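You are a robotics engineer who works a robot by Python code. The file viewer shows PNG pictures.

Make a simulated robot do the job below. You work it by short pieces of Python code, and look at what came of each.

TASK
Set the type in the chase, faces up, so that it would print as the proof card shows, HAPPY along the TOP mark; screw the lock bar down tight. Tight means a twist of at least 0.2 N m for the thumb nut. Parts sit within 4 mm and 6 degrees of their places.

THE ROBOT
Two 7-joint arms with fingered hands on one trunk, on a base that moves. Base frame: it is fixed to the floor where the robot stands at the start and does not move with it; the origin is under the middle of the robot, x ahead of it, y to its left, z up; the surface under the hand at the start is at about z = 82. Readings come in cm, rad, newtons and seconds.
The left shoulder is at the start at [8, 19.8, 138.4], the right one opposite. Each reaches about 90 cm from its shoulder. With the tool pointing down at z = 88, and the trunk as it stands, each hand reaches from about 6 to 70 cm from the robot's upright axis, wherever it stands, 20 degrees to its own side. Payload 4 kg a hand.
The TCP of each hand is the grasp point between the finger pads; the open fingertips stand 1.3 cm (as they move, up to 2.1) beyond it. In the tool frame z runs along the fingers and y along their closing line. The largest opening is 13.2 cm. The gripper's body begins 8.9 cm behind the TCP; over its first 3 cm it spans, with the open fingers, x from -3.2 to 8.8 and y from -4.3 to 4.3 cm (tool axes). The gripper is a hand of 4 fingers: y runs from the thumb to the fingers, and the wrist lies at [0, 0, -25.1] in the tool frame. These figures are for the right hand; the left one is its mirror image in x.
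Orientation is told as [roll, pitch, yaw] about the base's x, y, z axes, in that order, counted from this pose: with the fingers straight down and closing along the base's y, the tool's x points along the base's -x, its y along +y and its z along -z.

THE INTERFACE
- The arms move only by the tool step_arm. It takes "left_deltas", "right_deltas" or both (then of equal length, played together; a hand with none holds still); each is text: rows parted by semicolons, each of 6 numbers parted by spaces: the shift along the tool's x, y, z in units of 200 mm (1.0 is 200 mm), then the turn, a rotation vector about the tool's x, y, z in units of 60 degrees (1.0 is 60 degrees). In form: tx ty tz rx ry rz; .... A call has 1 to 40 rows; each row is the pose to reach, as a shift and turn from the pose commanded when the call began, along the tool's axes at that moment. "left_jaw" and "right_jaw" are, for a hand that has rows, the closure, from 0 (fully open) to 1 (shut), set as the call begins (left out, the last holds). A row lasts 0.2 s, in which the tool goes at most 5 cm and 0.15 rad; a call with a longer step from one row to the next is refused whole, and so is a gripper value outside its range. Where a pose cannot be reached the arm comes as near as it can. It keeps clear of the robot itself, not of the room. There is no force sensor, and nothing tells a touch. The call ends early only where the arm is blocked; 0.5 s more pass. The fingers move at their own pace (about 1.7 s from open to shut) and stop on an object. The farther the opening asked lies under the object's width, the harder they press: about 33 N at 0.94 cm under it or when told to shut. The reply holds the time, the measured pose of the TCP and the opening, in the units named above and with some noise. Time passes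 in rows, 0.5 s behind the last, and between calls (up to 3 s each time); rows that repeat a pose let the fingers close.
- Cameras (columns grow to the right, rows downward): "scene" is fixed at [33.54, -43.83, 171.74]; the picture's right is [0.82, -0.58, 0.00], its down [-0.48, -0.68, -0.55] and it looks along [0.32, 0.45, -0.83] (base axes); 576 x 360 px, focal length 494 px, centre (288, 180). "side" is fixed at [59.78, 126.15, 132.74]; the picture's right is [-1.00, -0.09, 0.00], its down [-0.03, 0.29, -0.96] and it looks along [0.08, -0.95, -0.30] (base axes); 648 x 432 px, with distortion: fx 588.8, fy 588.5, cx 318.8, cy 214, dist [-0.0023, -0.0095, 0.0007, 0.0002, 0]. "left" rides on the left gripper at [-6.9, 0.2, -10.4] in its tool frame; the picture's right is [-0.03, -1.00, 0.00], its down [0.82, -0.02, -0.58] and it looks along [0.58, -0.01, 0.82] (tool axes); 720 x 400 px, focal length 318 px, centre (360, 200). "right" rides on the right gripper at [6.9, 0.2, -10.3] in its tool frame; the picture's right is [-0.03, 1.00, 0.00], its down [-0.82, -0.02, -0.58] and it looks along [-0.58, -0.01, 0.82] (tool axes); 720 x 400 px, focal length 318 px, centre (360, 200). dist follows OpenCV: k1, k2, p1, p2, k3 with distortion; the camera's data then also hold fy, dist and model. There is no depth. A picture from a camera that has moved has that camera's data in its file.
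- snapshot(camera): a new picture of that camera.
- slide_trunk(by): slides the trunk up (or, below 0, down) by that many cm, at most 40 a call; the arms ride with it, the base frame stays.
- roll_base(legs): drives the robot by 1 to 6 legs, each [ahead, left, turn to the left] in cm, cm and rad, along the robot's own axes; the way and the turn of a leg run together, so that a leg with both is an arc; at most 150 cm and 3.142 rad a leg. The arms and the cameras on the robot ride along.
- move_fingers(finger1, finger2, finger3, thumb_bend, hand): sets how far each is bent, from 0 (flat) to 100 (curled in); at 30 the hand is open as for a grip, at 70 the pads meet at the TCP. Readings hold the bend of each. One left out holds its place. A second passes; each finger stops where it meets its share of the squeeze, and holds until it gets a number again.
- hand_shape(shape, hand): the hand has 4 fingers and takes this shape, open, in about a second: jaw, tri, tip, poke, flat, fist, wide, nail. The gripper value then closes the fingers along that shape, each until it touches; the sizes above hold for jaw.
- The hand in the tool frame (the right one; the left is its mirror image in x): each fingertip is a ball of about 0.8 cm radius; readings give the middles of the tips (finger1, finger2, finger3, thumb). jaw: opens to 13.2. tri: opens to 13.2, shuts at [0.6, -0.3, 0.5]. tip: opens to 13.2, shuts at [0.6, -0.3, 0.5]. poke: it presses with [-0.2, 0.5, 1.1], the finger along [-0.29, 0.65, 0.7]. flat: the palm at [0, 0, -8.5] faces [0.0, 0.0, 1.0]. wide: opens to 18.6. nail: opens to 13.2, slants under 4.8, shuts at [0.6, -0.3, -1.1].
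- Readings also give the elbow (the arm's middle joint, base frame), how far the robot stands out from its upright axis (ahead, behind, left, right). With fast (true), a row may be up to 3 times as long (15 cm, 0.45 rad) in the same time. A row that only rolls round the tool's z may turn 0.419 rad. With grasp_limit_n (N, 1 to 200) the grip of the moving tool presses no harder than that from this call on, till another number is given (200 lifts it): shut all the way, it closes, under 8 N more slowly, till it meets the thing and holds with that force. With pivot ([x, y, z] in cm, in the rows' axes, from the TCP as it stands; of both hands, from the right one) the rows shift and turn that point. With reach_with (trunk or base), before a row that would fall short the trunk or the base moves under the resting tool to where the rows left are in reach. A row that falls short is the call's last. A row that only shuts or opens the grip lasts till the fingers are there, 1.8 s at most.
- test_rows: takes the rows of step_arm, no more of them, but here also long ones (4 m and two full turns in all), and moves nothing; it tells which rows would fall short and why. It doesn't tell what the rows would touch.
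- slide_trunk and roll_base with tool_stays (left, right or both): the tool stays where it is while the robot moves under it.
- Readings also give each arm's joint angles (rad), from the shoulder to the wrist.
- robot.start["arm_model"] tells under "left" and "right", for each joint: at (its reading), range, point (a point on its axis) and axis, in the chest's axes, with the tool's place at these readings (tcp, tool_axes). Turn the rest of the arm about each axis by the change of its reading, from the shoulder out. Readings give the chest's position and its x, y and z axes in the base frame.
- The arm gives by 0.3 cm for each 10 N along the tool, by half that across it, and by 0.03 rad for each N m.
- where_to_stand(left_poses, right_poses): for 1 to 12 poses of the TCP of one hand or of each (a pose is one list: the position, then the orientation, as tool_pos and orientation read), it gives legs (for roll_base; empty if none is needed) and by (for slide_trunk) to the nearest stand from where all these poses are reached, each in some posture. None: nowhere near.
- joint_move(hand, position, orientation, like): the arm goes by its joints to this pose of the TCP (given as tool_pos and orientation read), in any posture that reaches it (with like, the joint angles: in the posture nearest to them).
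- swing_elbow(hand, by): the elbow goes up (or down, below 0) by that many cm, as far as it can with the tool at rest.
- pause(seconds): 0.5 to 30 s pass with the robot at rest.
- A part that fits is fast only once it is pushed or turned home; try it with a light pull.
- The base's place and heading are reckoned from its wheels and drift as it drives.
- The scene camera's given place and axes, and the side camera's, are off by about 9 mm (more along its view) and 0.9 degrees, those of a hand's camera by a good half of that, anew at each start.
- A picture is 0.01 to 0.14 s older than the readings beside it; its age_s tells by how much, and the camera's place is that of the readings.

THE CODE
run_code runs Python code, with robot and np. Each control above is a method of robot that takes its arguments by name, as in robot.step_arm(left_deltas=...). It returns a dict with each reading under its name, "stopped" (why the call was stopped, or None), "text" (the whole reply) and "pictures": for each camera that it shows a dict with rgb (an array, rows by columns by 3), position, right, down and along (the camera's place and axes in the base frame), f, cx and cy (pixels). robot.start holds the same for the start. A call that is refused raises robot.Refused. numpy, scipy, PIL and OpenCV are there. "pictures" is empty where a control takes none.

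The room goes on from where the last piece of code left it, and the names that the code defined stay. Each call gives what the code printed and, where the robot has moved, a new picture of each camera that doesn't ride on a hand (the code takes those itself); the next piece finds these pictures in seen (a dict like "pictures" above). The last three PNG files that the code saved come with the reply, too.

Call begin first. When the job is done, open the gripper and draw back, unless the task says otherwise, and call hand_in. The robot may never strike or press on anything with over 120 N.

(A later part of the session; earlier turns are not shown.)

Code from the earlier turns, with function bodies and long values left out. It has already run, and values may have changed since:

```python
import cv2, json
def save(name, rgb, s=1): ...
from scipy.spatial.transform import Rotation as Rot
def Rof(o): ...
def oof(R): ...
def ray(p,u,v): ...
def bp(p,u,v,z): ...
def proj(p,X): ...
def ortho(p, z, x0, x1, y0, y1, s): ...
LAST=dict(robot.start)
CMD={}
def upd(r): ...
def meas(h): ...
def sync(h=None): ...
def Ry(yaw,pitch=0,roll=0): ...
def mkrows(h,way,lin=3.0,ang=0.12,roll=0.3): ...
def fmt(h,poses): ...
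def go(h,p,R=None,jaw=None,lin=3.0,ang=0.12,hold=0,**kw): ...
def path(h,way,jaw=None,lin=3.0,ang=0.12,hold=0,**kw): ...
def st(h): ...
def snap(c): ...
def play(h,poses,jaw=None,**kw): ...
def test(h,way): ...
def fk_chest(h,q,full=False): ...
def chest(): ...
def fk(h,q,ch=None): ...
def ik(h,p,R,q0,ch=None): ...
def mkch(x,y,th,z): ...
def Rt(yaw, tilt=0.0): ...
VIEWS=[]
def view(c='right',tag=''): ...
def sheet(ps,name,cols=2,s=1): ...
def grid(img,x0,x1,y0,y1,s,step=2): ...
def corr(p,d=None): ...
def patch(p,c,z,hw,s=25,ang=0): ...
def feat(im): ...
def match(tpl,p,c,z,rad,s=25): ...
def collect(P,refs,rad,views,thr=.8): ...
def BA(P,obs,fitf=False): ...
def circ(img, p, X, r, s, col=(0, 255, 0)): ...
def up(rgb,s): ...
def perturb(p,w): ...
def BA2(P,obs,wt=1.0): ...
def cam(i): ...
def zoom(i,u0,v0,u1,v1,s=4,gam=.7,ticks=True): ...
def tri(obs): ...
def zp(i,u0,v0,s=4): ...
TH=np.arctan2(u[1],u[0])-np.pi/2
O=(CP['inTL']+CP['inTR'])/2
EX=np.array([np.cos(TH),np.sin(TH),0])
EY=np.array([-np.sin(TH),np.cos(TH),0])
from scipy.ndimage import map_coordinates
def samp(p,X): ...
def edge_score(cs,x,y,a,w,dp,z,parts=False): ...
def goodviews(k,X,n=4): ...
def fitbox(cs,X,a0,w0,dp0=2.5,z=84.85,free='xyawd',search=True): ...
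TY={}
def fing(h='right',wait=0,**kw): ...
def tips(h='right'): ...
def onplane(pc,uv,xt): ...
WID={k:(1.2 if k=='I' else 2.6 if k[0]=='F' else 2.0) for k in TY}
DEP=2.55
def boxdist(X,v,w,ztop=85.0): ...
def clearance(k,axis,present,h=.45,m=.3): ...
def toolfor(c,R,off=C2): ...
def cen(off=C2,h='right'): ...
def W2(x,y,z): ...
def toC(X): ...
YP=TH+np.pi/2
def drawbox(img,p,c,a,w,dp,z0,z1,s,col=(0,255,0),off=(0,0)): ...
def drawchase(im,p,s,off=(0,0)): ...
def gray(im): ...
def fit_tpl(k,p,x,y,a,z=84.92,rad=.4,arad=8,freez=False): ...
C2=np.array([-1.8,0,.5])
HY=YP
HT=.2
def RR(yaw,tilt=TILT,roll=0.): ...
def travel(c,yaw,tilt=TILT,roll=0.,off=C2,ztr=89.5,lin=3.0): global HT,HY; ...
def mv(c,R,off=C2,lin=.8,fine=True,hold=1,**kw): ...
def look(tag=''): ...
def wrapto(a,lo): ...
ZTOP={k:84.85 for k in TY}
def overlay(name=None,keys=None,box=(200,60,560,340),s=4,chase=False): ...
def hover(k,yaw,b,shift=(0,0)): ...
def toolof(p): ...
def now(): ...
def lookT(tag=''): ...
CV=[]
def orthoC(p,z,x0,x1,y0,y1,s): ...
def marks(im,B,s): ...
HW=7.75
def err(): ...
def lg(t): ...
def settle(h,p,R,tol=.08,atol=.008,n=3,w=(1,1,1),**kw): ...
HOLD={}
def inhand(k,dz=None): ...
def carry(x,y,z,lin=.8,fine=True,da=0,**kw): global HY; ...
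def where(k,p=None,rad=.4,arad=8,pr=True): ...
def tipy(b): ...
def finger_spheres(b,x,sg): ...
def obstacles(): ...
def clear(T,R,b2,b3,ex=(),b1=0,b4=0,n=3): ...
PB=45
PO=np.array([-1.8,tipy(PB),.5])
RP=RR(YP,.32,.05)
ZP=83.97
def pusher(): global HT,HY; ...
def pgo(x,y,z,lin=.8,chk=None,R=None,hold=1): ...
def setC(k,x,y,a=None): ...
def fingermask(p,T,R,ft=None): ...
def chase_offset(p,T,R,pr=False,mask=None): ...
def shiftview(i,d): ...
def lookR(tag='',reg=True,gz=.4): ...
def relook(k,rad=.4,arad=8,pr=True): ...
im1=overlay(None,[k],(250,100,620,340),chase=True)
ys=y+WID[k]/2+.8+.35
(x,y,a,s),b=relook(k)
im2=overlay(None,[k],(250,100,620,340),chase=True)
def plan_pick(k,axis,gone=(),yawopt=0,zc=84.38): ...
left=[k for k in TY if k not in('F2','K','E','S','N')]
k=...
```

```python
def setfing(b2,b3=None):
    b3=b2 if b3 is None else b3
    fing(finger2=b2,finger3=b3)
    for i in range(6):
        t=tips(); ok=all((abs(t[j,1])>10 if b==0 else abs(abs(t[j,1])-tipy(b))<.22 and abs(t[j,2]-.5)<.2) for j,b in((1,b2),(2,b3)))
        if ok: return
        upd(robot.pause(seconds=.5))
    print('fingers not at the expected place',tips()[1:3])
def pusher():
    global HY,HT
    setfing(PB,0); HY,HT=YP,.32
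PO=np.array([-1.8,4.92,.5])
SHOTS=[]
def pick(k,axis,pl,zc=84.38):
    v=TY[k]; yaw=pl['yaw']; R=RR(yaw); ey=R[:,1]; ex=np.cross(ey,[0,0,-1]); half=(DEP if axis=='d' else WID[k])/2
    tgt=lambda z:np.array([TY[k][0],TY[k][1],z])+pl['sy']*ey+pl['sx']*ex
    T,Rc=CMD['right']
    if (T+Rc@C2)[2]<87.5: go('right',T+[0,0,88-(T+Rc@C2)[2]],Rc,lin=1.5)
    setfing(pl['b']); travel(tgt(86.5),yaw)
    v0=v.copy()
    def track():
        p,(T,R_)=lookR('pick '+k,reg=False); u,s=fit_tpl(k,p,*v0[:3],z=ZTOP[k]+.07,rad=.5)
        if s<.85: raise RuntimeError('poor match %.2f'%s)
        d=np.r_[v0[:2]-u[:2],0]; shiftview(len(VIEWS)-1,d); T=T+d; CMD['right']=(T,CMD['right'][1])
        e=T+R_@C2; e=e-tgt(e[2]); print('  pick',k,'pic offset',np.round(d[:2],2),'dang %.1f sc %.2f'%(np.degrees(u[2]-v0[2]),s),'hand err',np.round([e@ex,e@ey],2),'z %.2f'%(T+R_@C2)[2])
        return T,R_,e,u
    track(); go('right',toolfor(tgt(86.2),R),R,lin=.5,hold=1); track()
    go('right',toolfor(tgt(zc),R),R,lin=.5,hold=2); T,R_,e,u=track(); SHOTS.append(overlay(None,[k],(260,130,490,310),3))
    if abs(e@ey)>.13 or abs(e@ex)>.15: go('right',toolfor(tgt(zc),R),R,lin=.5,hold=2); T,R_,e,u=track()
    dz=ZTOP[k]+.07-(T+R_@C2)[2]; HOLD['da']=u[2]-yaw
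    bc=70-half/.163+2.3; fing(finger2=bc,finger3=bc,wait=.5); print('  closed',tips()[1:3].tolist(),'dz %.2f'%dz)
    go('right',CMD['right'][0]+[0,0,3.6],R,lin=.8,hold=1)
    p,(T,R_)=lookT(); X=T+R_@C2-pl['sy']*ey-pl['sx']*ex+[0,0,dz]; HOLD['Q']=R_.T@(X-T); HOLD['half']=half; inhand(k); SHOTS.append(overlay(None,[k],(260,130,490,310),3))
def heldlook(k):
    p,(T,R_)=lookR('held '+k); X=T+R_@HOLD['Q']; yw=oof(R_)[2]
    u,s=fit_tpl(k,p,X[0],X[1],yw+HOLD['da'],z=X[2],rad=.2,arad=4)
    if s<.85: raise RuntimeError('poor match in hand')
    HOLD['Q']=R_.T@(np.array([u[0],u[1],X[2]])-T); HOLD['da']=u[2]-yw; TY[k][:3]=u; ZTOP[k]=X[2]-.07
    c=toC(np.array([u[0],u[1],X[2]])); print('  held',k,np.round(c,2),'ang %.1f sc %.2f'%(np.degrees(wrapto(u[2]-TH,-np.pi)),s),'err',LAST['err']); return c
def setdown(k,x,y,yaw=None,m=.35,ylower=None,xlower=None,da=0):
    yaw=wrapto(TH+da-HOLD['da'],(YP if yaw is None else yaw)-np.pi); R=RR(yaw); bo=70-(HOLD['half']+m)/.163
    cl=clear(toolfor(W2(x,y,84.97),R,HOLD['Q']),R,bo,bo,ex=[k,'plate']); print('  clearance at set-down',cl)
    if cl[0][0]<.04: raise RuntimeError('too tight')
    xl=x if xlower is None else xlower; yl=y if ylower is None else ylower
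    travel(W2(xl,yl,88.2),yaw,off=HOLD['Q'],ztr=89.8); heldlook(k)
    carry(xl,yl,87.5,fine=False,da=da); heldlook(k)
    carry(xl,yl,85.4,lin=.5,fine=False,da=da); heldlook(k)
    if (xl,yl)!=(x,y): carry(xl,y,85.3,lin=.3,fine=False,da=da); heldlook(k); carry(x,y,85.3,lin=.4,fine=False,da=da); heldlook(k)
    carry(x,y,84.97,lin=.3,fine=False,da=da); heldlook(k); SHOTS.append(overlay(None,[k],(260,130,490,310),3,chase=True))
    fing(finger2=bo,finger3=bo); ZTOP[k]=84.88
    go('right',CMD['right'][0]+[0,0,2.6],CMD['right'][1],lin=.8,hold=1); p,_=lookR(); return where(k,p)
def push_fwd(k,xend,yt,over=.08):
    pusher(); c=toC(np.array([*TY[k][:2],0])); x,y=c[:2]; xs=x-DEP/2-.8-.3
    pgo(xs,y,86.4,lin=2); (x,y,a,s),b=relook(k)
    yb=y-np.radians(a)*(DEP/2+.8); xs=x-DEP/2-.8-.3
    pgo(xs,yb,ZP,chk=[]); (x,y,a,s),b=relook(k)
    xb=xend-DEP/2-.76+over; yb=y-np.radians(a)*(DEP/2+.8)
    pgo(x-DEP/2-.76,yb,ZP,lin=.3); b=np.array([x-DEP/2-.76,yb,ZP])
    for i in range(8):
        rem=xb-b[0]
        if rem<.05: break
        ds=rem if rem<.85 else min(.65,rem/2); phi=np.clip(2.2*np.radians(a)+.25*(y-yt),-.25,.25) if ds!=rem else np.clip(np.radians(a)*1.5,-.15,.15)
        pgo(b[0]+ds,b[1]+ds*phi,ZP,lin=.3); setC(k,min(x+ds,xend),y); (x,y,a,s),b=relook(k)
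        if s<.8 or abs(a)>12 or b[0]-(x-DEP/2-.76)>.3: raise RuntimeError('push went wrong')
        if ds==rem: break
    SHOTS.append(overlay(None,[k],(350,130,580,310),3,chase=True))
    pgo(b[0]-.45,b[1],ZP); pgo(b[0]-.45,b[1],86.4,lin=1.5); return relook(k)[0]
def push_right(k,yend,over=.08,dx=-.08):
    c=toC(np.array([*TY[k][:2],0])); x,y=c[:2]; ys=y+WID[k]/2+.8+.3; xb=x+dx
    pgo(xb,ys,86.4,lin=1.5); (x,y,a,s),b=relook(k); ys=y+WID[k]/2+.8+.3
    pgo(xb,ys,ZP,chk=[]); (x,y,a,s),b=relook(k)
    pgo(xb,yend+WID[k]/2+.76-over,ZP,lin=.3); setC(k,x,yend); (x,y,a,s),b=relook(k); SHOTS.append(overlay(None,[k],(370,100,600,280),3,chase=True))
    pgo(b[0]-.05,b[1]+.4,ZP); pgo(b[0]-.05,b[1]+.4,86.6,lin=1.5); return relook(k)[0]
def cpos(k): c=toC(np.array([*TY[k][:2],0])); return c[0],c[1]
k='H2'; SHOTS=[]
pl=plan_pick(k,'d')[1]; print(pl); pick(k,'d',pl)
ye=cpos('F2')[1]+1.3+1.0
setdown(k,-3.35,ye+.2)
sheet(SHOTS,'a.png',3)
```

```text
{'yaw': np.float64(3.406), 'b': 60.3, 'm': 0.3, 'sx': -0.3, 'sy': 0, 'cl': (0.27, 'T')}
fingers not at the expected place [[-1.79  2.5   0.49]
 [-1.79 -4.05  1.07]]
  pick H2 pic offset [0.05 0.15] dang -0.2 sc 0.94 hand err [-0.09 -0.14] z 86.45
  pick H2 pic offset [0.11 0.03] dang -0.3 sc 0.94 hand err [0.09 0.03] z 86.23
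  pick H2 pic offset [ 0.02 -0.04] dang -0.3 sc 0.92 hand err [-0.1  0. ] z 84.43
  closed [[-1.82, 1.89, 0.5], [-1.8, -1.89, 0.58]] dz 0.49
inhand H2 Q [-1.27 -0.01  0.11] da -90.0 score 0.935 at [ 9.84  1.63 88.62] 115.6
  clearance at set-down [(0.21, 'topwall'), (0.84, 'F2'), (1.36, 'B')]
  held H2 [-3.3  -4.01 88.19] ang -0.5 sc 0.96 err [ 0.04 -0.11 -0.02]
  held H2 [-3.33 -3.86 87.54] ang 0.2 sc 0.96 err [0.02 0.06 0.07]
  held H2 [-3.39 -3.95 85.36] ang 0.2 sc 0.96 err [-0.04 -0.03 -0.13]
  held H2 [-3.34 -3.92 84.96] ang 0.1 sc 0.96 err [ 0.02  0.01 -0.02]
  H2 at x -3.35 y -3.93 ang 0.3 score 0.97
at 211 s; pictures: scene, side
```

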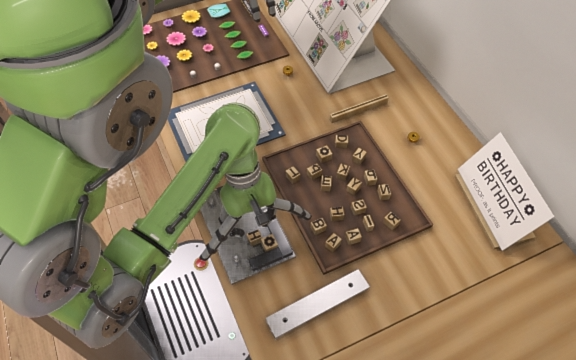

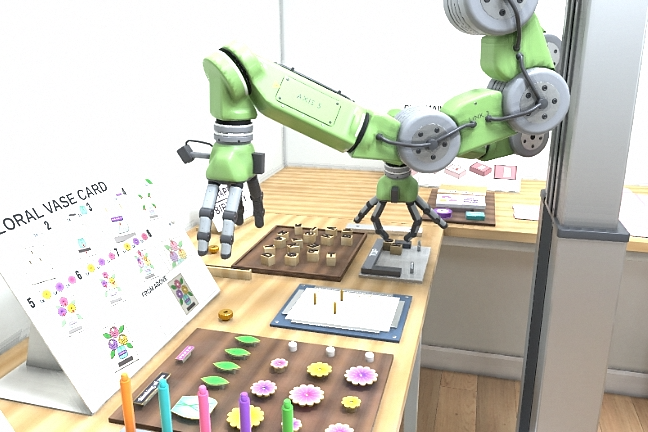

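```python
print(len(SHOTS)); sheet(SHOTS,'shots1.png',3)
ids=[i for i,v in enumerate(VIEWS) if v['tag']=='pick H2']
sheet([VIEWS[i] for i in ids]+[VIEWS[ids[-1]+1]],'pick.png',2)
print(fit_tpl('T',cam(ids[0]),*TY['T'][:3]),fit_tpl('T',cam(ids[-1]+1),*TY['T'][:3]),TY['T'])
```

```text
3
(array([68.85652473,  2.54436333, -1.54647921]), np.float64(0.9824634194374084)) (array([68.75682039,  2.39347015, -1.54443473]), np.float64(0.9847236275672913)) [68.84666832  2.50537707 -1.54648781  2.00664229  2.56337817]
at 211 s; pictures: pick.png
```

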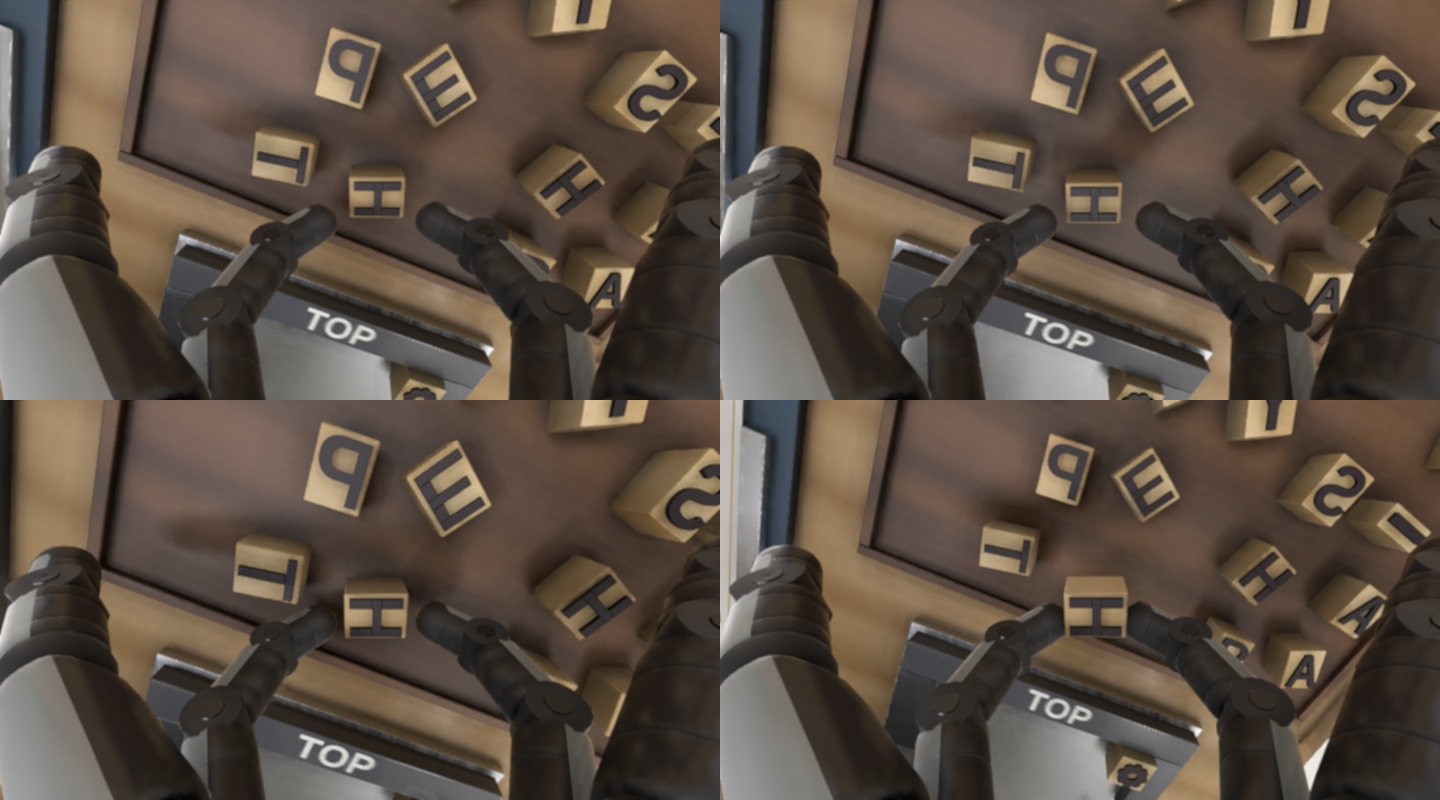

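```python
def fingok(b2,b3):
    t=tips(); return all((abs(t[j,1])>10 if b==0 else abs(abs(t[j,1])-tipy(b))<.25 and abs(t[j,2]-.5)<.2) for j,b in((1,b2),(2,b3)))
def setfing(b2,b3=None):
    b3=b2 if b3 is None else b3
    for rep in range(3):
        fing(finger2=b2,finger3=b3)
        for i in range(5):
            if fingok(b2,b3): return
            upd(robot.pause(seconds=.6))
    raise RuntimeError('fingers not at the expected place %s'%tips()[1:3])
def show(name='shots.png',cols=3):
    h=max(s.shape[0] for s in SHOTS); w=max(s.shape[1] for s in SHOTS)
    ims=[np.pad(s,((0,h-s.shape[0]),(0,w-s.shape[1]),(0,0))) for s in SHOTS]; rows=-(-len(ims)//cols)
    sheet(ims,name,cols,min(1,1600/(w*cols),1600/(h*rows)))
push_fwd(k,-1.27,ye+.12)
push_right(k,ye); show()
```

```text
H2 x -3.44 y -3.93 ang 0.8 sc 0.95 | ball [-5.74 -4.02 86.33] err [-0.01 -0.08 -0.17]
  H2 x -3.33 y -3.95 ang 0.4 sc 0.96 | ball [-5.83 -3.94 84.01] err [-0.03 -0.01  0.11]
  H2 x -2.64 y -3.95 ang -1.3 sc 0.95 | ball [-4.7  -3.91 84.01] err [0.02 0.05 0.07]
  H2 x -1.97 y -4.02 ang -1.0 sc 0.95 | ball [-4.02 -4.02 84.  ] err [ 0.03 -0.07  0.07]
  H2 x -1.26 y -4.03 ang -0.2 sc 0.95 | ball [-3.2  -3.99 83.94] err [ 0.03  0.07 -0.09]
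  H2 x -1.26 y -3.97 ang 1.4 sc 0.96 | ball [-3.74 -4.01 86.43] err [-0.11 -0.04  0.16]
  H2 x -1.22 y -3.93 ang 1.5 sc 0.95 | ball [-1.3  -1.76 86.43] err [0.03 0.08 0.03]
  H2 x -1.20 y -3.83 ang 1.3 sc 0.93 | ball [-1.24 -1.78 83.92] err [ 0.1   0.07 -0.12]
  H2 x -1.21 y -4.06 ang 0.9 sc 0.92 | ball [-1.33 -2.45 84.02] err [ 0.   -0.01  0.14]
  H2 x -1.22 y -4.06 ang 1.2 sc 0.96 | ball [-1.37 -2.11 86.56] err [ 0.01 -0.05 -0.06]
at 227 s; pictures: scene, side, shots.png
```

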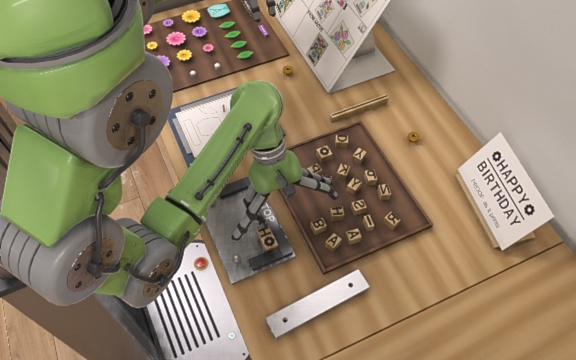

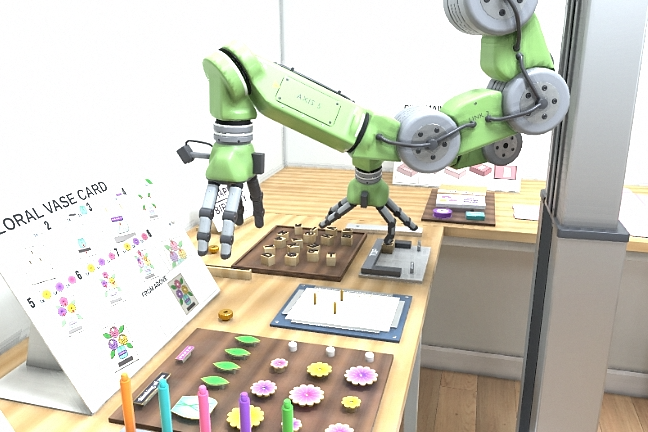

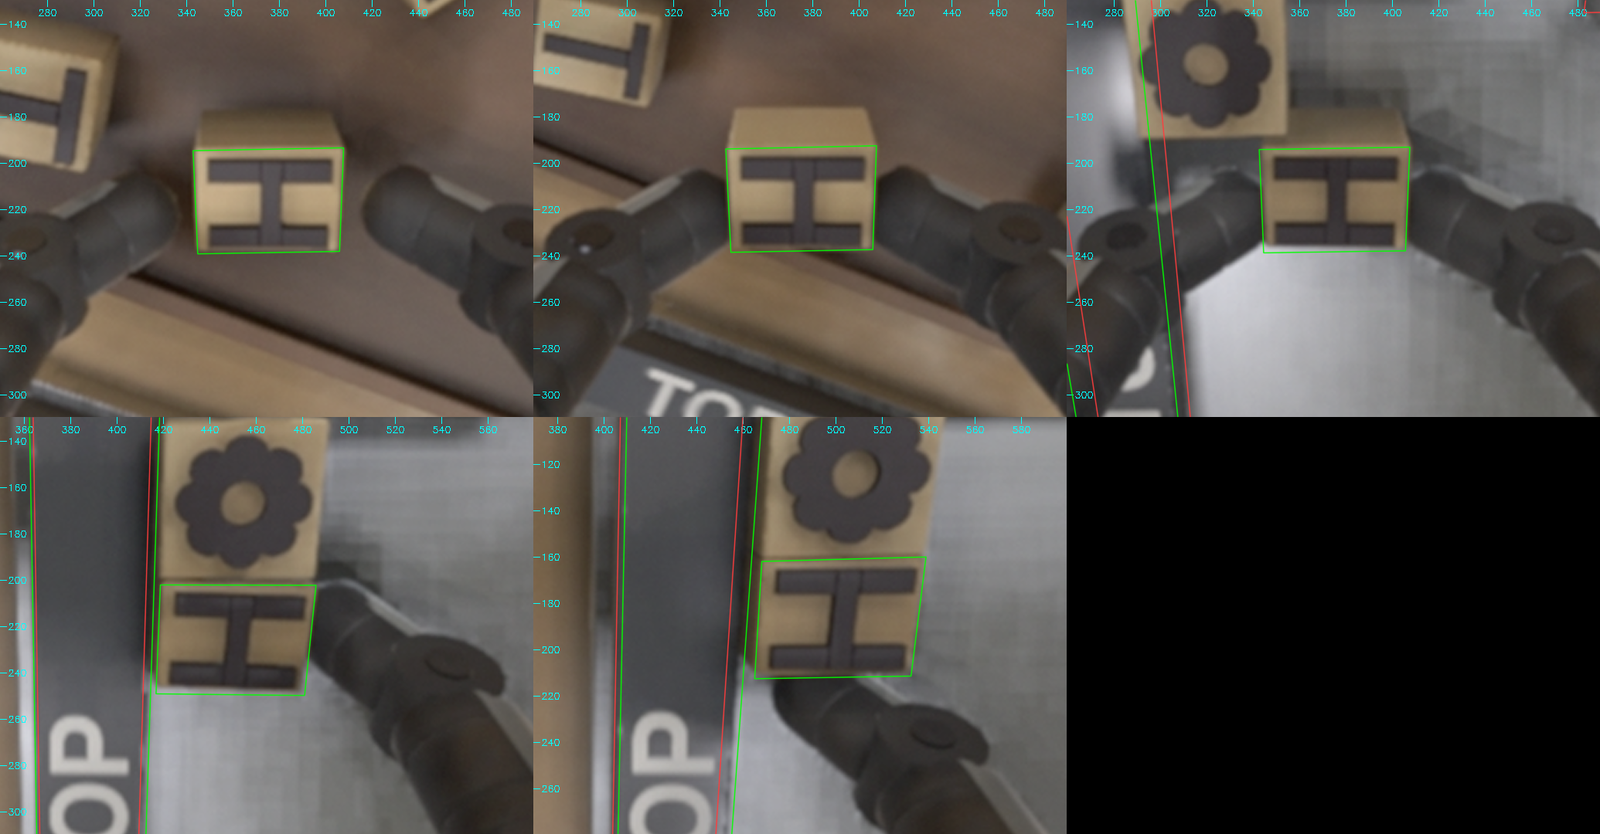

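```python
def gaps(keys,p=None):
    if p is None: p,_=lookR('gaps')
    out={}
    for k in keys:
        x,y,a,s=where(k,p,rad=.3,arad=4,pr=False); out[k]=(x,y,a,s)
    print('  | '.join('%s %.2f %.2f %.1f (%.2f)'%(k,*v) for k,v in out.items())); return out
def row1(k,ye,gap=.22):
    global SHOTS
    SHOTS=[]; pl=plan_pick(k,'d')[1]; print(k,pl)
    if pl['cl'][0]<.12: raise RuntimeError('tight pick')
    pick(k,'d',pl); setdown(k,-3.35,ye+gap); push_fwd(k,-1.25,ye+.12); push_right(k,ye); show()
row1('A2',-2.09); gaps(['H2','A2'])
```

```text
A2 {'yaw': np.float64(1.816), 'b': 59.7, 'm': 0.4, 'sx': -0.3, 'sy': 0.1, 'cl': (0.3, 'A1')}
  pick A2 pic offset [0.05 0.02] dang -1.1 sc 0.96 hand err [-0.04  0.26] z 86.50
  pick A2 pic offset [ 0.05 -0.08] dang -0.9 sc 0.95 hand err [-0.01 -0.05] z 86.21
  pick A2 pic offset [0.02 0.04] dang -0.7 sc 0.96 hand err [ 0.01 -0.08] z 84.43
  closed [[-1.76, 1.9, 0.56], [-1.78, -1.87, 0.46]] dz 0.49
inhand A2 Q [-1.44  0.02  0.08] da -90.0 score 0.959 at [ 10.13 -11.43  88.68] 24.1
  clearance at set-down [(0.19, 'topwall'), (0.64, 'H2'), (1.65, 'B')]
  held A2 [-3.26 -1.9  88.22] ang -1.1 sc 0.97 err [ 0.08 -0.04  0.05]
  held A2 [-3.33 -1.76 87.49] ang -0.0 sc 0.97 err [ 0.01  0.11 -0.03]
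  held A2 [-3.42 -1.98 85.42] ang -0.1 sc 0.97 err [-0.07 -0.11  0.05]
  held A2 [-3.3  -1.93 84.99] ang 0.0 sc 0.97 err [ 0.05 -0.05  0.07]
  A2 at x -3.30 y -1.81 ang 0.6 score 0.97
  A2 x -3.38 y -1.77 ang 0.2 sc 0.97 | ball [-5.73 -1.72 86.43] err [-0.05  0.07  0.03]
  A2 x -3.28 y -1.75 ang 0.1 sc 0.96 | ball [-5.75 -1.7  83.94] err [ 0.    0.08 -0.1 ]
  A2 x -2.54 y -1.65 ang -0.6 sc 0.96 | ball [-4.64 -1.71 83.96] err [ 0.03  0.   -0.08]
  A2 x -1.89 y -1.68 ang -0.5 sc 0.96 | ball [-4.   -1.71 83.95] err [-0.01 -0.03  0.03]
  A2 x -1.23 y -1.69 ang -0.9 sc 0.96 | ball [-3.19 -1.71 83.9 ] err [ 0.01  0.01 -0.12]
  A2 x -1.24 y -1.72 ang -0.2 sc 0.97 | ball [-3.64 -1.72 86.42] err [-0.    0.    0.03]
  A2 x -1.32 y -1.69 ang -0.5 sc 0.96 | ball [-1.37  0.31 86.45] err [-0.05 -0.06  0.09]
  A2 x -1.15 y -1.63 ang -0.5 sc 0.96 | ball [-1.22  0.51 83.93] err [ 0.1   0.12 -0.1 ]
  A2 x -1.35 y -2.05 ang -1.0 sc 0.95 | ball [-1.43 -0.36 84.02] err [-0.11  0.05  0.09]
  A2 x -1.28 y -2.10 ang -0.2 sc 0.97 | ball [-1.38 -0.09 86.58] err [ 0.11 -0.11 -0.04]
H2 -1.25 -4.07 1.6 (0.97)  | A2 -1.28 -2.10 -0.3 (0.97)
at 265 s; pictures: scene, side, shots.png
```

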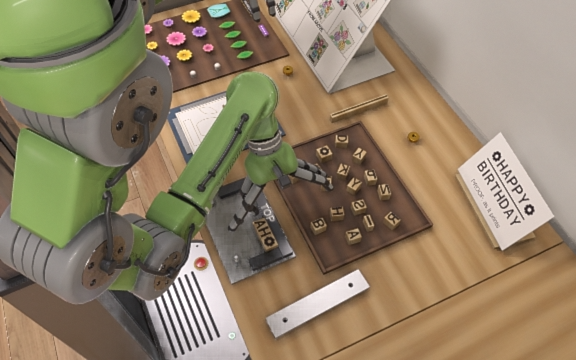

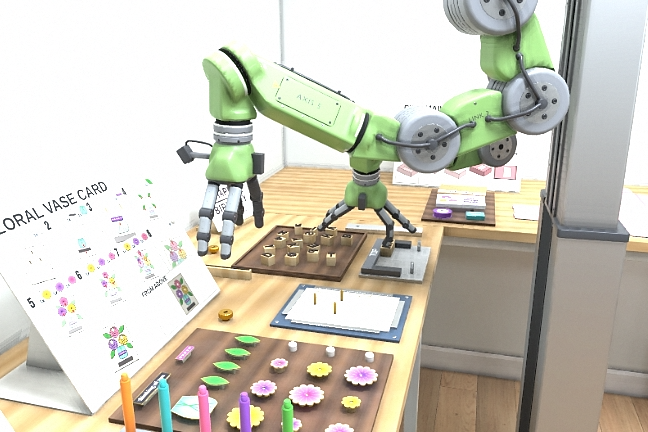

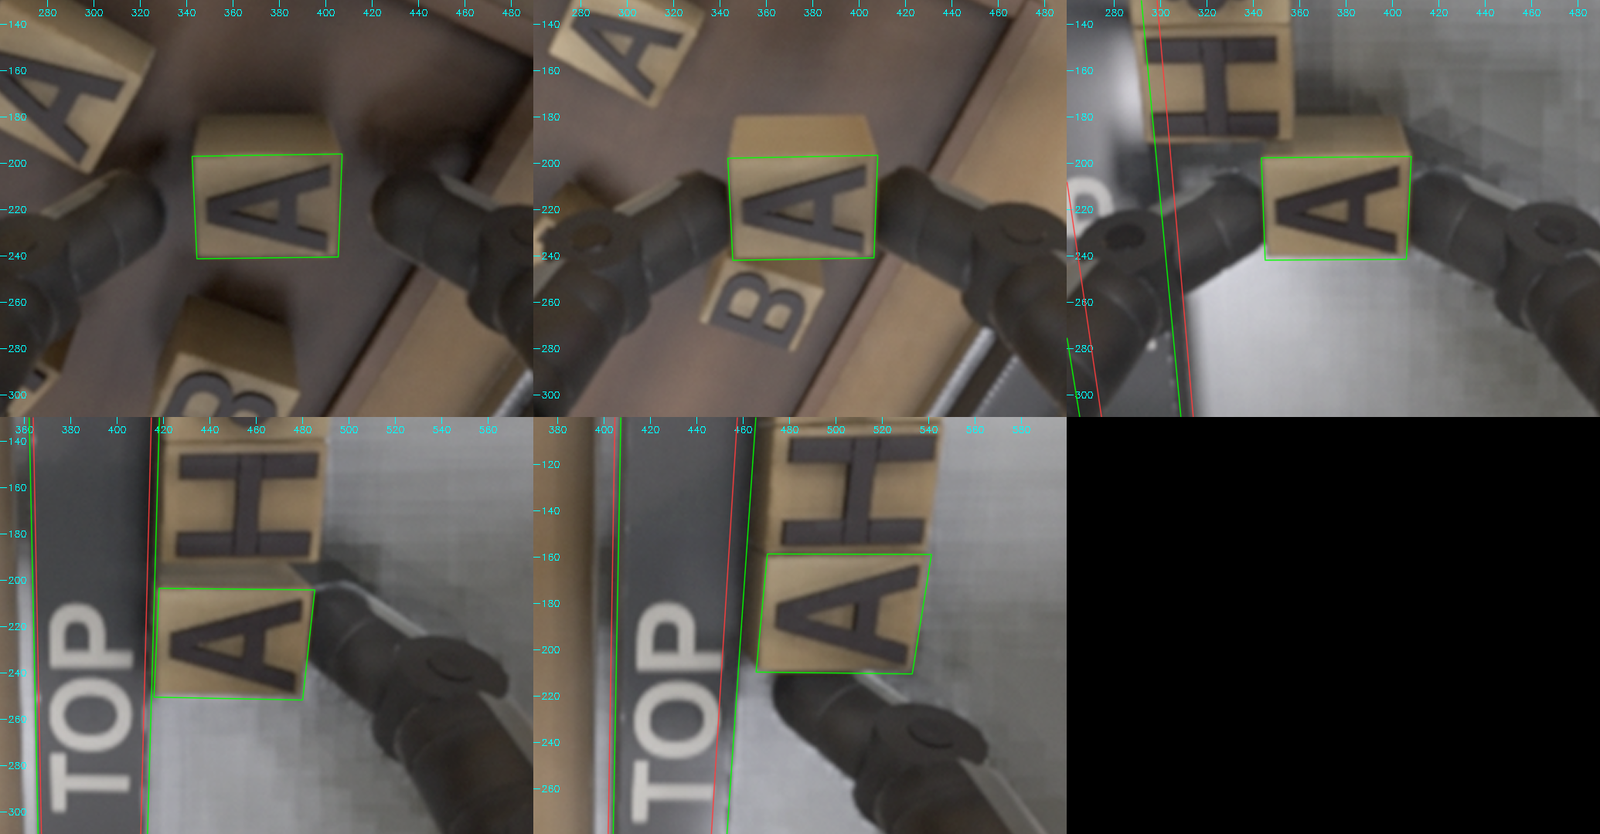

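```python
_pf=push_fwd
def push_fwd(k,xend,yt=None,over=.08,K=2.0):
    pusher(); x,y=cpos(k); xs=x-DEP/2-.8-.3
    pgo(xs,y,86.4,lin=2); (x,y,a,s),b=relook(k,pr=False)
    yb=y-np.radians(a)*(DEP/2+.8); xs=x-DEP/2-.8-.3
    pgo(xs,yb,ZP,chk=[]); (x,y,a,s),b=relook(k)
    xb=xend-DEP/2-.76+over; yb=y-np.radians(a)*(DEP/2+.8)
    pgo(x-DEP/2-.76,yb,ZP,lin=.3); b=np.array([x-DEP/2-.76,yb,ZP])
    for i in range(9):
        rem=xb-b[0]
        if rem<.05: break
        ds=rem if rem<.85 else min(.65,rem/2); phi=np.clip(K*np.radians(a),-.2,.2)
        pgo(b[0]+ds,b[1]+ds*phi,ZP,lin=.3); setC(k,min(x+ds,xend),y); (x,y,a,s),b=relook(k)
        if s<.8 or abs(a)>12 or b[0]-(x-DEP/2-.76)>.3: raise RuntimeError('push went wrong')
        if ds==rem: break
    SHOTS.append(overlay(None,[k],(350,130,580,310),3,chase=True))
    pgo(b[0]-.45,b[1],ZP); pgo(b[0]-.45,b[1],86.4,lin=1.5); return relook(k,pr=False)[0]
row1('P1',-0.09); gaps(['H2','A2','P1'])
```

```text
P1 {'yaw': np.float64(2.709), 'b': 60.3, 'm': 0.3, 'sx': -0.15, 'sy': 0.1, 'cl': (0.22, 'Y1')}
  pick P1 pic offset [-0.06  0.02] dang 0.1 sc 0.97 hand err [-0.07  0.1 ] z 86.56
  pick P1 pic offset [0.05 0.01] dang -0.3 sc 0.97 hand err [ 0.01 -0.04] z 86.23
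  pick P1 pic offset [-0.09  0.19] dang 0.0 sc 0.96 hand err [ 0.09 -0.06] z 84.43
  closed [[-1.79, 1.9, 0.48], [-1.81, -1.8, 0.44]] dz 0.49
inhand P1 Q [-1.67  0.09  0.03] da -90.6 score 0.961 at [24.31 -1.26 88.59] 75.2
  clearance at set-down [(0.15, 'topwall'), (0.48, 'A2'), (2.44, 'H2')]
  held P1 [-3.360e+00  1.000e-02  8.824e+01] ang 1.0 sc 0.97 err [-0.02 -0.16  0.1 ]
  held P1 [-3.410e+00  6.000e-02  8.751e+01] ang 0.2 sc 0.97 err [-0.05 -0.07  0.02]
  held P1 [-3.36  0.22 85.39] ang 0.2 sc 0.97 err [-0.    0.09 -0.02]
  held P1 [-3.38  0.1  84.99] ang 0.0 sc 0.97 err [-0.02 -0.03  0.06]
  P1 at x -3.36 y 0.18 ang 0.3 score 0.97
  P1 x -3.33 y 0.13 ang 0.4 sc 0.96 | ball [-5.760e+00  4.000e-02  8.396e+01] err [ 0.11 -0.14  0.04]
  P1 x -2.68 y 0.15 ang -2.5 sc 0.96 | ball [-4.75  0.25 84.01] err [-0.03  0.11  0.06]
  P1 x -2.08 y 0.30 ang -3.7 sc 0.96 | ball [-4.16  0.37 83.95] err [-0.07  0.16 -0.04]
  P1 x -1.60 y 0.15 ang -2.7 sc 0.96 | ball [-3.67  0.15 83.98] err [ 0.02 -0.13  0.04]
  P1 x -1.25 y 0.00 ang -0.2 sc 0.96 | ball [-3.170e+00 -2.000e-02  8.396e+01] err [ 0.04 -0.1   0.01]
  P1 x -1.26 y 0.03 ang 0.8 sc 0.97 | ball [-1.37  2.14 86.44] err [-0.02  0.01  0.14]
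  P1 x -1.34 y 0.00 ang -0.2 sc 0.95 | ball [-1.31  2.15 83.96] err [ 0.04  0.01 -0.02]
  P1 x -1.31 y -0.14 ang 0.5 sc 0.95 | ball [-1.34  1.55 83.98] err [ 0.   -0.05  0.03]
  P1 x -1.29 y -0.11 ang 0.6 sc 0.97 | ball [-1.46  1.96 86.56] err [-0.06  0.03 -0.14]
H2 -1.29 -4.11 1.4 (0.96)  | A2 -1.32 -2.12 -0.0 (0.97)  | P1 -1.28 -0.09 0.5 (0.97)
at 306 s; pictures: scene, side, shots.png
```

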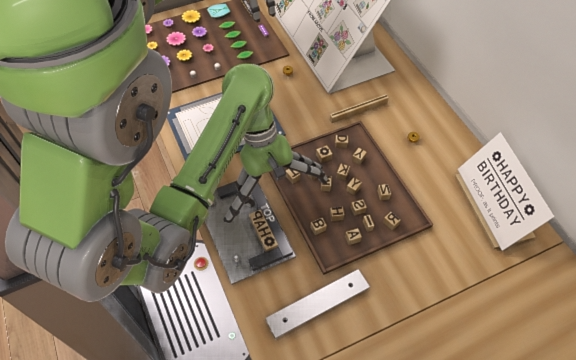

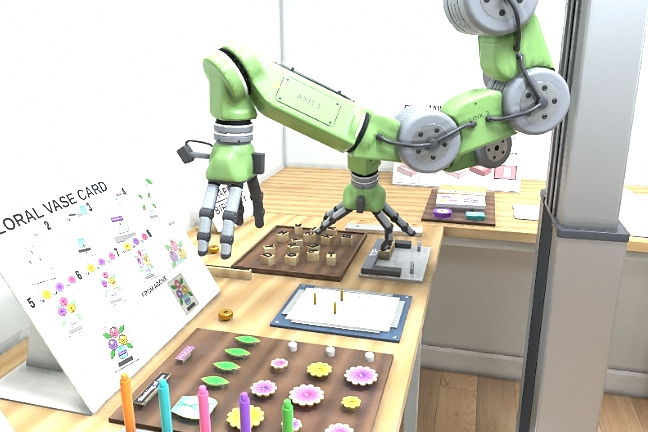

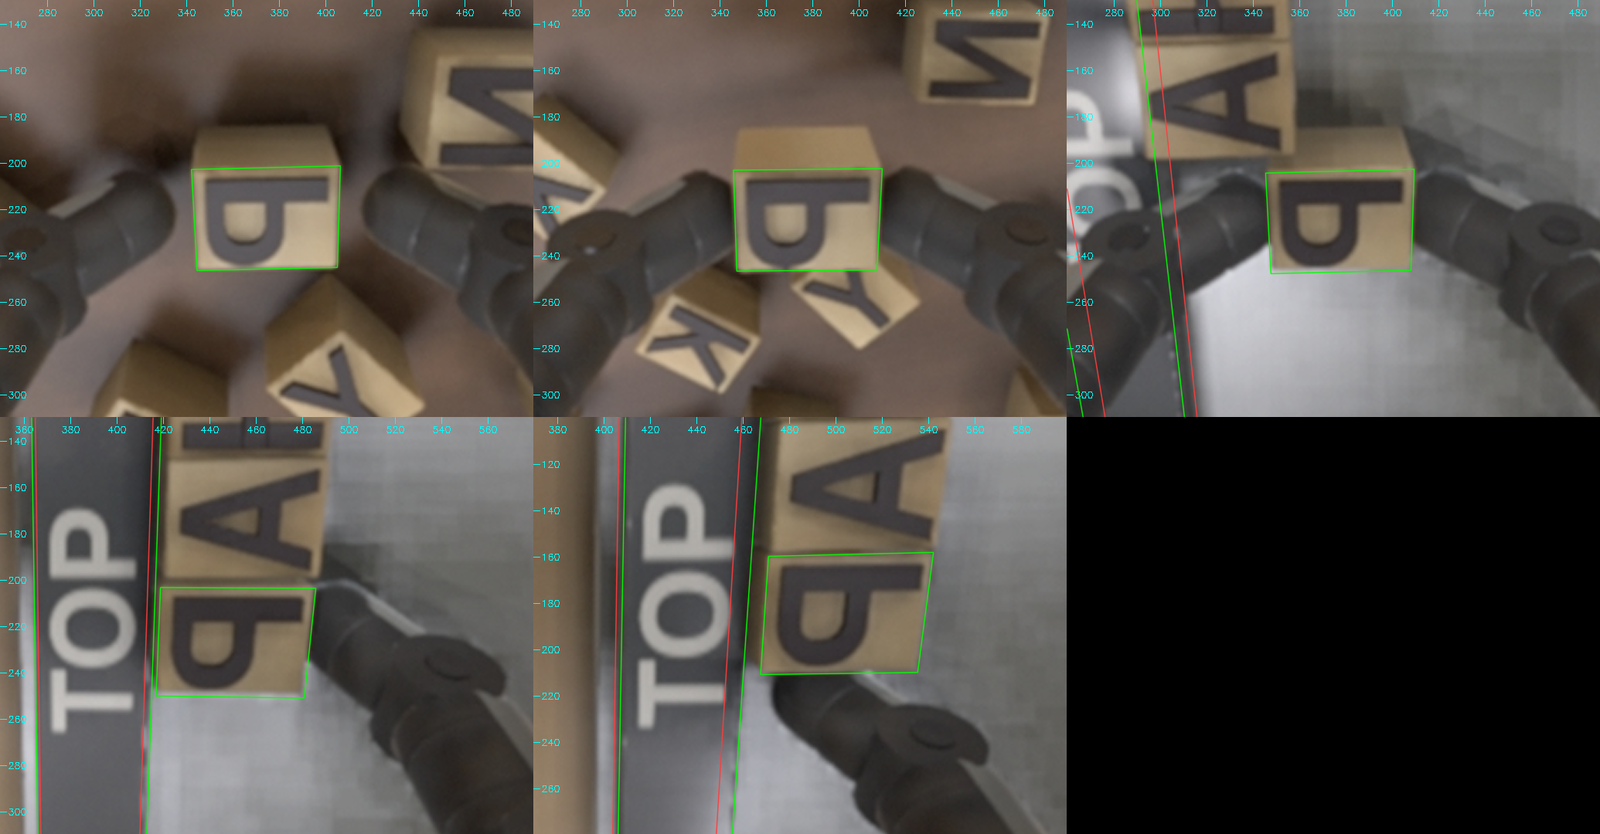

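```python
LM={}
def lookR(tag='',reg=True,gz=.4):
    p,(T,R_)=lookT(tag); i=len(VIEWS)-1; Tc,Rc=CMD['right']
    dz=T[2]-Tc[2]
    if abs(dz)<.35: shiftview(i,np.array([0,0,-(1-gz)*dz]))
    if reg:
        pc=cam(i); m=fingermask(pc,*VIEWS[i]['tool']); o=chase_offset(pc,*VIEWS[i]['tool'],mask=m); es=[]
        for k,(x,y) in LM.items():
            cs=np.array([W2(x+a*1.1,y+b*(WID[k]/2-.2),84.95) for a in(-1,0,1) for b in(-1,1)]); uv=proj(pc,cs)
            if (uv<8).any() or (uv[:,0]>712).any() or (uv[:,1]>392).any() or m[uv[:,1].astype(int),uv[:,0].astype(int)].any(): continue
            X=W2(x+o[0],y+o[1],0); u,s=fit_tpl(k,pc,X[0],X[1],TY[k][2],z=84.95,rad=.2,arad=0)
            if s>.9: es.append(toC(np.array([u[0],u[1],0]))[:2]-[x,y])
        if es: o=np.array([.5,.25])*o+np.array([.5,.75])*np.median(es,0)
        shiftview(i,-o[0]*EX-o[1]*EY)
    T=VIEWS[i]['tool'][0]
    CMD['right']=(T,Rot.from_rotvec(.5*Rot.from_matrix(R_@Rc.T).as_rotvec()).as_matrix()@Rc)
    LAST['err']=np.round([(T-Tc)@EX,(T-Tc)@EY,dz],2)
    return cam(i),(T,R_)
np.set_printoptions(suppress=True)
LM.update(F2=(-1.26,-6.43),H2=(-1.25,-4.09),A2=(-1.29,-2.10),P1=(-1.27,-.09))
def tray_put(k,X,heading,m=.4):
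    yaw=wrapto(heading-HOLD['da'],HY-np.pi); yaw=wrapto(yaw,-1.9); R=RR(yaw); bo=70-(HOLD['half']+m)/.163; Q=HOLD['Q']
    cl=clear(toolfor([*X,84.95],R,Q),R,bo,bo,ex=[k,'plate']); print('  clearance',cl)
    if cl[0][0]<.15: raise RuntimeError('too tight')
    travel([*X,88.3],yaw,off=Q,ztr=88.3); lookR(reg=False)
    go('right',toolfor([*X,85.5],R,Q),R,lin=.6,hold=1); lookR(reg=False); go('right',toolfor([*X,84.93],R,Q),R,lin=.3,hold=2)
    fing(finger2=bo,finger3=bo); TY[k][:3]=[*X,heading]; ZTOP[k]=84.85; ps=[]
    for dz in(2.3,.6,.6): go('right',CMD['right'][0]+[0,0,dz],R,lin=.8,hold=1); ps.append(lookT()[0])
    u=np.mean([fit_tpl(k,p,*TY[k][:3],rad=.5)[0] for p in ps],0); TY[k][:3]=u; print('  put',k,np.round(u,2)); SHOTS.append(overlay(None,[k],(260,130,490,310),3))
SHOTS=[]; k='T'; pl=plan_pick(k,'d')[1]; print(pl); pick(k,'d',pl); tray_put(k,(68.0,-2.8),TY[k][2]); print(plan_pick('P2','d')); show()
```

```text
{'yaw': np.float64(0.024), 'b': 59.7, 'm': 0.4, 'sx': 0, 'sy': 0, 'cl': (1.68, 'B')}
  pick T pic offset [-0.14  0.03] dang 0.9 sc 0.95 hand err [0.07 0.08] z 86.55
  pick T pic offset [-0.12 -0.01] dang 0.7 sc 0.96 hand err [ 0.   -0.05] z 86.20
  pick T pic offset [-0.04 -0.03] dang 0.9 sc 0.95 hand err [-0.09 -0.02] z 84.42
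  closed [[-1.81, 1.88, 0.62], [-1.83, -1.94, 0.58]] dz 0.50
inhand T Q [-1.63  0.01  0.03] da -89.0 score 0.938 at [ 9.77  6.37 88.58] -77.5
  clearance [(1.73, 'H1'), (1.74, 'B'), (2.71, 'P2')]
  put T [68.09 -2.88 -1.53]
(0.3, {'yaw': np.float64(1.512), 'b': 59.7, 'm': 0.4, 'sx': 0, 'sy': 0, 'cl': (0.54, 'F1')})
at 327 s; pictures: scene, side, shots.png
```

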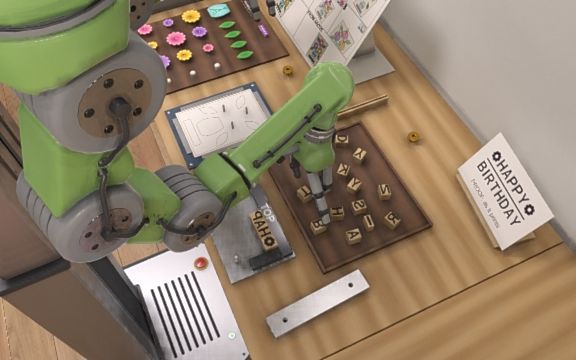

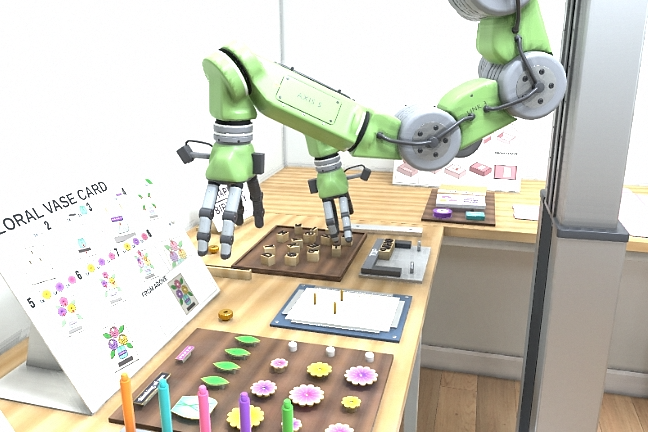

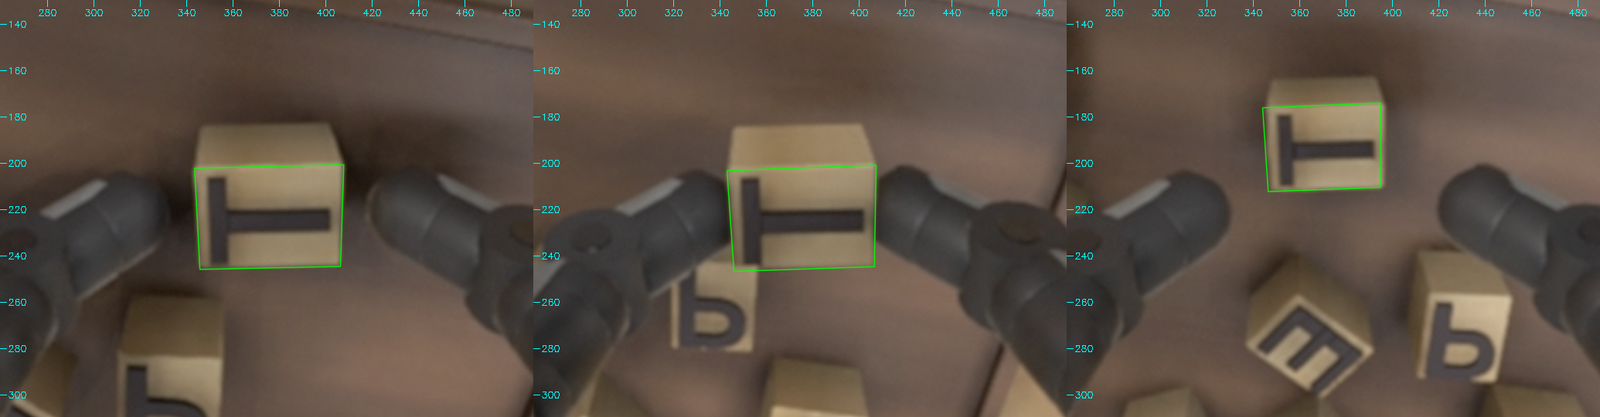

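```python
row1('P2',1.91); g=gaps(['A2','P1','P2']); LM['P2']=g['P2'][:2]; show('s1.png')
row1('Y2',3.91); g=gaps(['P1','P2','Y2']); LM['Y2']=g['Y2'][:2]
```

```text
P2 {'yaw': np.float64(1.512), 'b': 59.7, 'm': 0.4, 'sx': 0, 'sy': 0, 'cl': (0.54, 'F1')}
  pick P2 pic offset [-0.07  0.04] dang 0.0 sc 0.98 hand err [0.05 0.01] z 86.58
  pick P2 pic offset [ 0.07 -0.04] dang -0.0 sc 0.98 hand err [ 0.   -0.04] z 86.25
  pick P2 pic offset [-0.09  0.02] dang 0.1 sc 0.98 hand err [ 0.02 -0.05] z 84.40
  closed [[-1.87, 1.93, 0.47], [-1.79, -1.92, 0.52]] dz 0.52
inhand P2 Q [-1.76  0.   -0.02] da -89.5 score 0.975 at [14.39  5.33 88.57] 7.8
  clearance at set-down [(0.19, 'topwall'), (0.33, 'P1'), (2.34, 'T')]
  held P2 [-3.3   2.15 88.17] ang -0.1 sc 0.96 err [ 0.06  0.01 -0.08]
  held P2 [-3.38  2.16 87.49] ang 0.8 sc 0.97 err [-0.02  0.02 -0.06]
  held P2 [-3.32  2.1  85.46] ang 0.1 sc 0.97 err [ 0.03 -0.03  0.14]
  held P2 [-3.39  2.05 84.95] ang -0.6 sc 0.98 err [-0.04 -0.07 -0.02]
  P2 at x -3.39 y 2.03 ang -0.6 score 0.97
  P2 x -3.38 y 2.05 ang -0.2 sc 0.96 | ball [-5.77  2.09 83.96] err [0.04 0.01 0.03]
  P2 x -2.72 y 2.05 ang -1.2 sc 0.97 | ball [-4.8   2.03 83.99] err [-0.04 -0.03  0.03]
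  P2 x -2.03 y 2.02 ang -0.9 sc 0.97 | ball [-4.11  1.99 83.95] err [ 0.04 -0.01 -0.04]
  P2 x -1.51 y 2.01 ang -0.6 sc 0.98 | ball [-3.59  1.97 84.  ] err [ 0.07 -0.03  0.08]
  P2 x -1.22 y 2.01 ang -0.5 sc 0.98 | ball [-3.25  1.97 83.97] err [-0.05  0.   -0.  ]
  P2 x -1.26 y 2.02 ang -0.1 sc 0.97 | ball [-1.3   4.13 86.42] err [0.02 0.06 0.04]
  P2 x -1.28 y 2.01 ang -0.5 sc 0.96 | ball [-1.32  4.05 84.02] err [-0.01 -0.09  0.09]
  P2 x -1.29 y 1.89 ang -0.2 sc 0.95 | ball [-1.33  3.6  83.99] err [-0.02 -0.    0.05]
  P2 x -1.22 y 1.90 ang 0.0 sc 0.97 | ball [-1.38  4.04 86.55] err [ 0.01  0.06 -0.15]
A2 -1.27 -2.10 0.1 (0.97)  | P1 -1.23 -0.08 -0.1 (0.97)  | P2 -1.22 1.90 -0.0 (0.97)
Y2 {'yaw': np.float64(1.886), 'b': 59.7, 'm': 0.4, 'sx': 0, 'sy': 0, 'cl': (1.51, 'S')}
  pick Y2 pic offset [0.02 0.03] dang 0.1 sc 0.97 hand err [-0.04  0.01] z 86.55
  pick Y2 pic offset [-0.    0.05] dang -0.2 sc 0.97 hand err [ 0.01 -0.04] z 86.27
  pick Y2 pic offset [ 0.08 -0.03] dang 0.1 sc 0.96 hand err [-0.02 -0.  ] z 84.41
  closed [[-1.86, 1.77, 0.6], [-1.86, -1.85, 0.65]] dz 0.51
inhand Y2 Q [-1.62 -0.03  0.01] da -90.4 score 0.95 at [20.32 -1.79 88.44] 27.7
  clearance at set-down [(0.21, 'topwall'), (0.51, 'P2'), (1.39, 'studL')]
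  held Y2 [-3.26  3.98 88.19] ang -0.3 sc 0.95 err [ 0.09 -0.16  0.01]
  held Y2 [-3.41  4.16 87.52] ang 0.4 sc 0.95 err [-0.05  0.03  0.02]
  held Y2 [-3.34  4.08 85.42] ang -0.2 sc 0.96 err [ 0.01 -0.05  0.03]
  held Y2 [-3.4   4.15 84.98] ang -0.1 sc 0.96 err [-0.05  0.    0.02]
  Y2 at x -3.42 y 4.16 ang 0.6 score 0.97
  Y2 x -3.42 y 4.16 ang 0.4 sc 0.96 | ball [-5.84  4.03 83.93] err [ 0.03 -0.09 -0.12]
  Y2 x -2.82 y 4.16 ang 0.0 sc 0.95 | ball [-4.87  4.13 83.95] err [-0.06  0.   -0.08]
  Y2 x -2.11 y 4.14 ang -0.8 sc 0.96 | ball [-4.16  4.15 83.97] err [0.06 0.02 0.04]
  Y2 x -1.62 y 4.11 ang -0.2 sc 0.96 | ball [-3.67  4.09 84.  ] err [ 0.01 -0.06  0.09]
  Y2 x -1.26 y 4.10 ang 0.5 sc 0.96 | ball [-3.17  4.12 83.96] err [0.02 0.03 0.03]
  Y2 x -1.26 y 4.11 ang 0.6 sc 0.95 | ball [-1.35  6.17 86.41] err [-0.03 -0.04  0.04]
  Y2 x -1.24 y 4.11 ang 0.2 sc 0.95 | ball [-1.34  6.19 83.95] err [-0.02 -0.03 -0.03]
  Y2 x -1.30 y 3.93 ang 0.6 sc 0.94 | ball [-1.35  5.65 83.96] err [-0.04  0.05 -0.01]
  Y2 x -1.27 y 3.95 ang 0.6 sc 0.97 | ball [-1.49  6.07 86.62] err [-0.08  0.   -0.07]
P1 -1.28 -0.08 0.1 (0.97)  | P2 -1.25 1.91 -0.6 (0.98)  | Y2 -1.27 3.95 0.7 (0.97)
at 399 s; pictures: scene, side, s1.png, shots.png
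```

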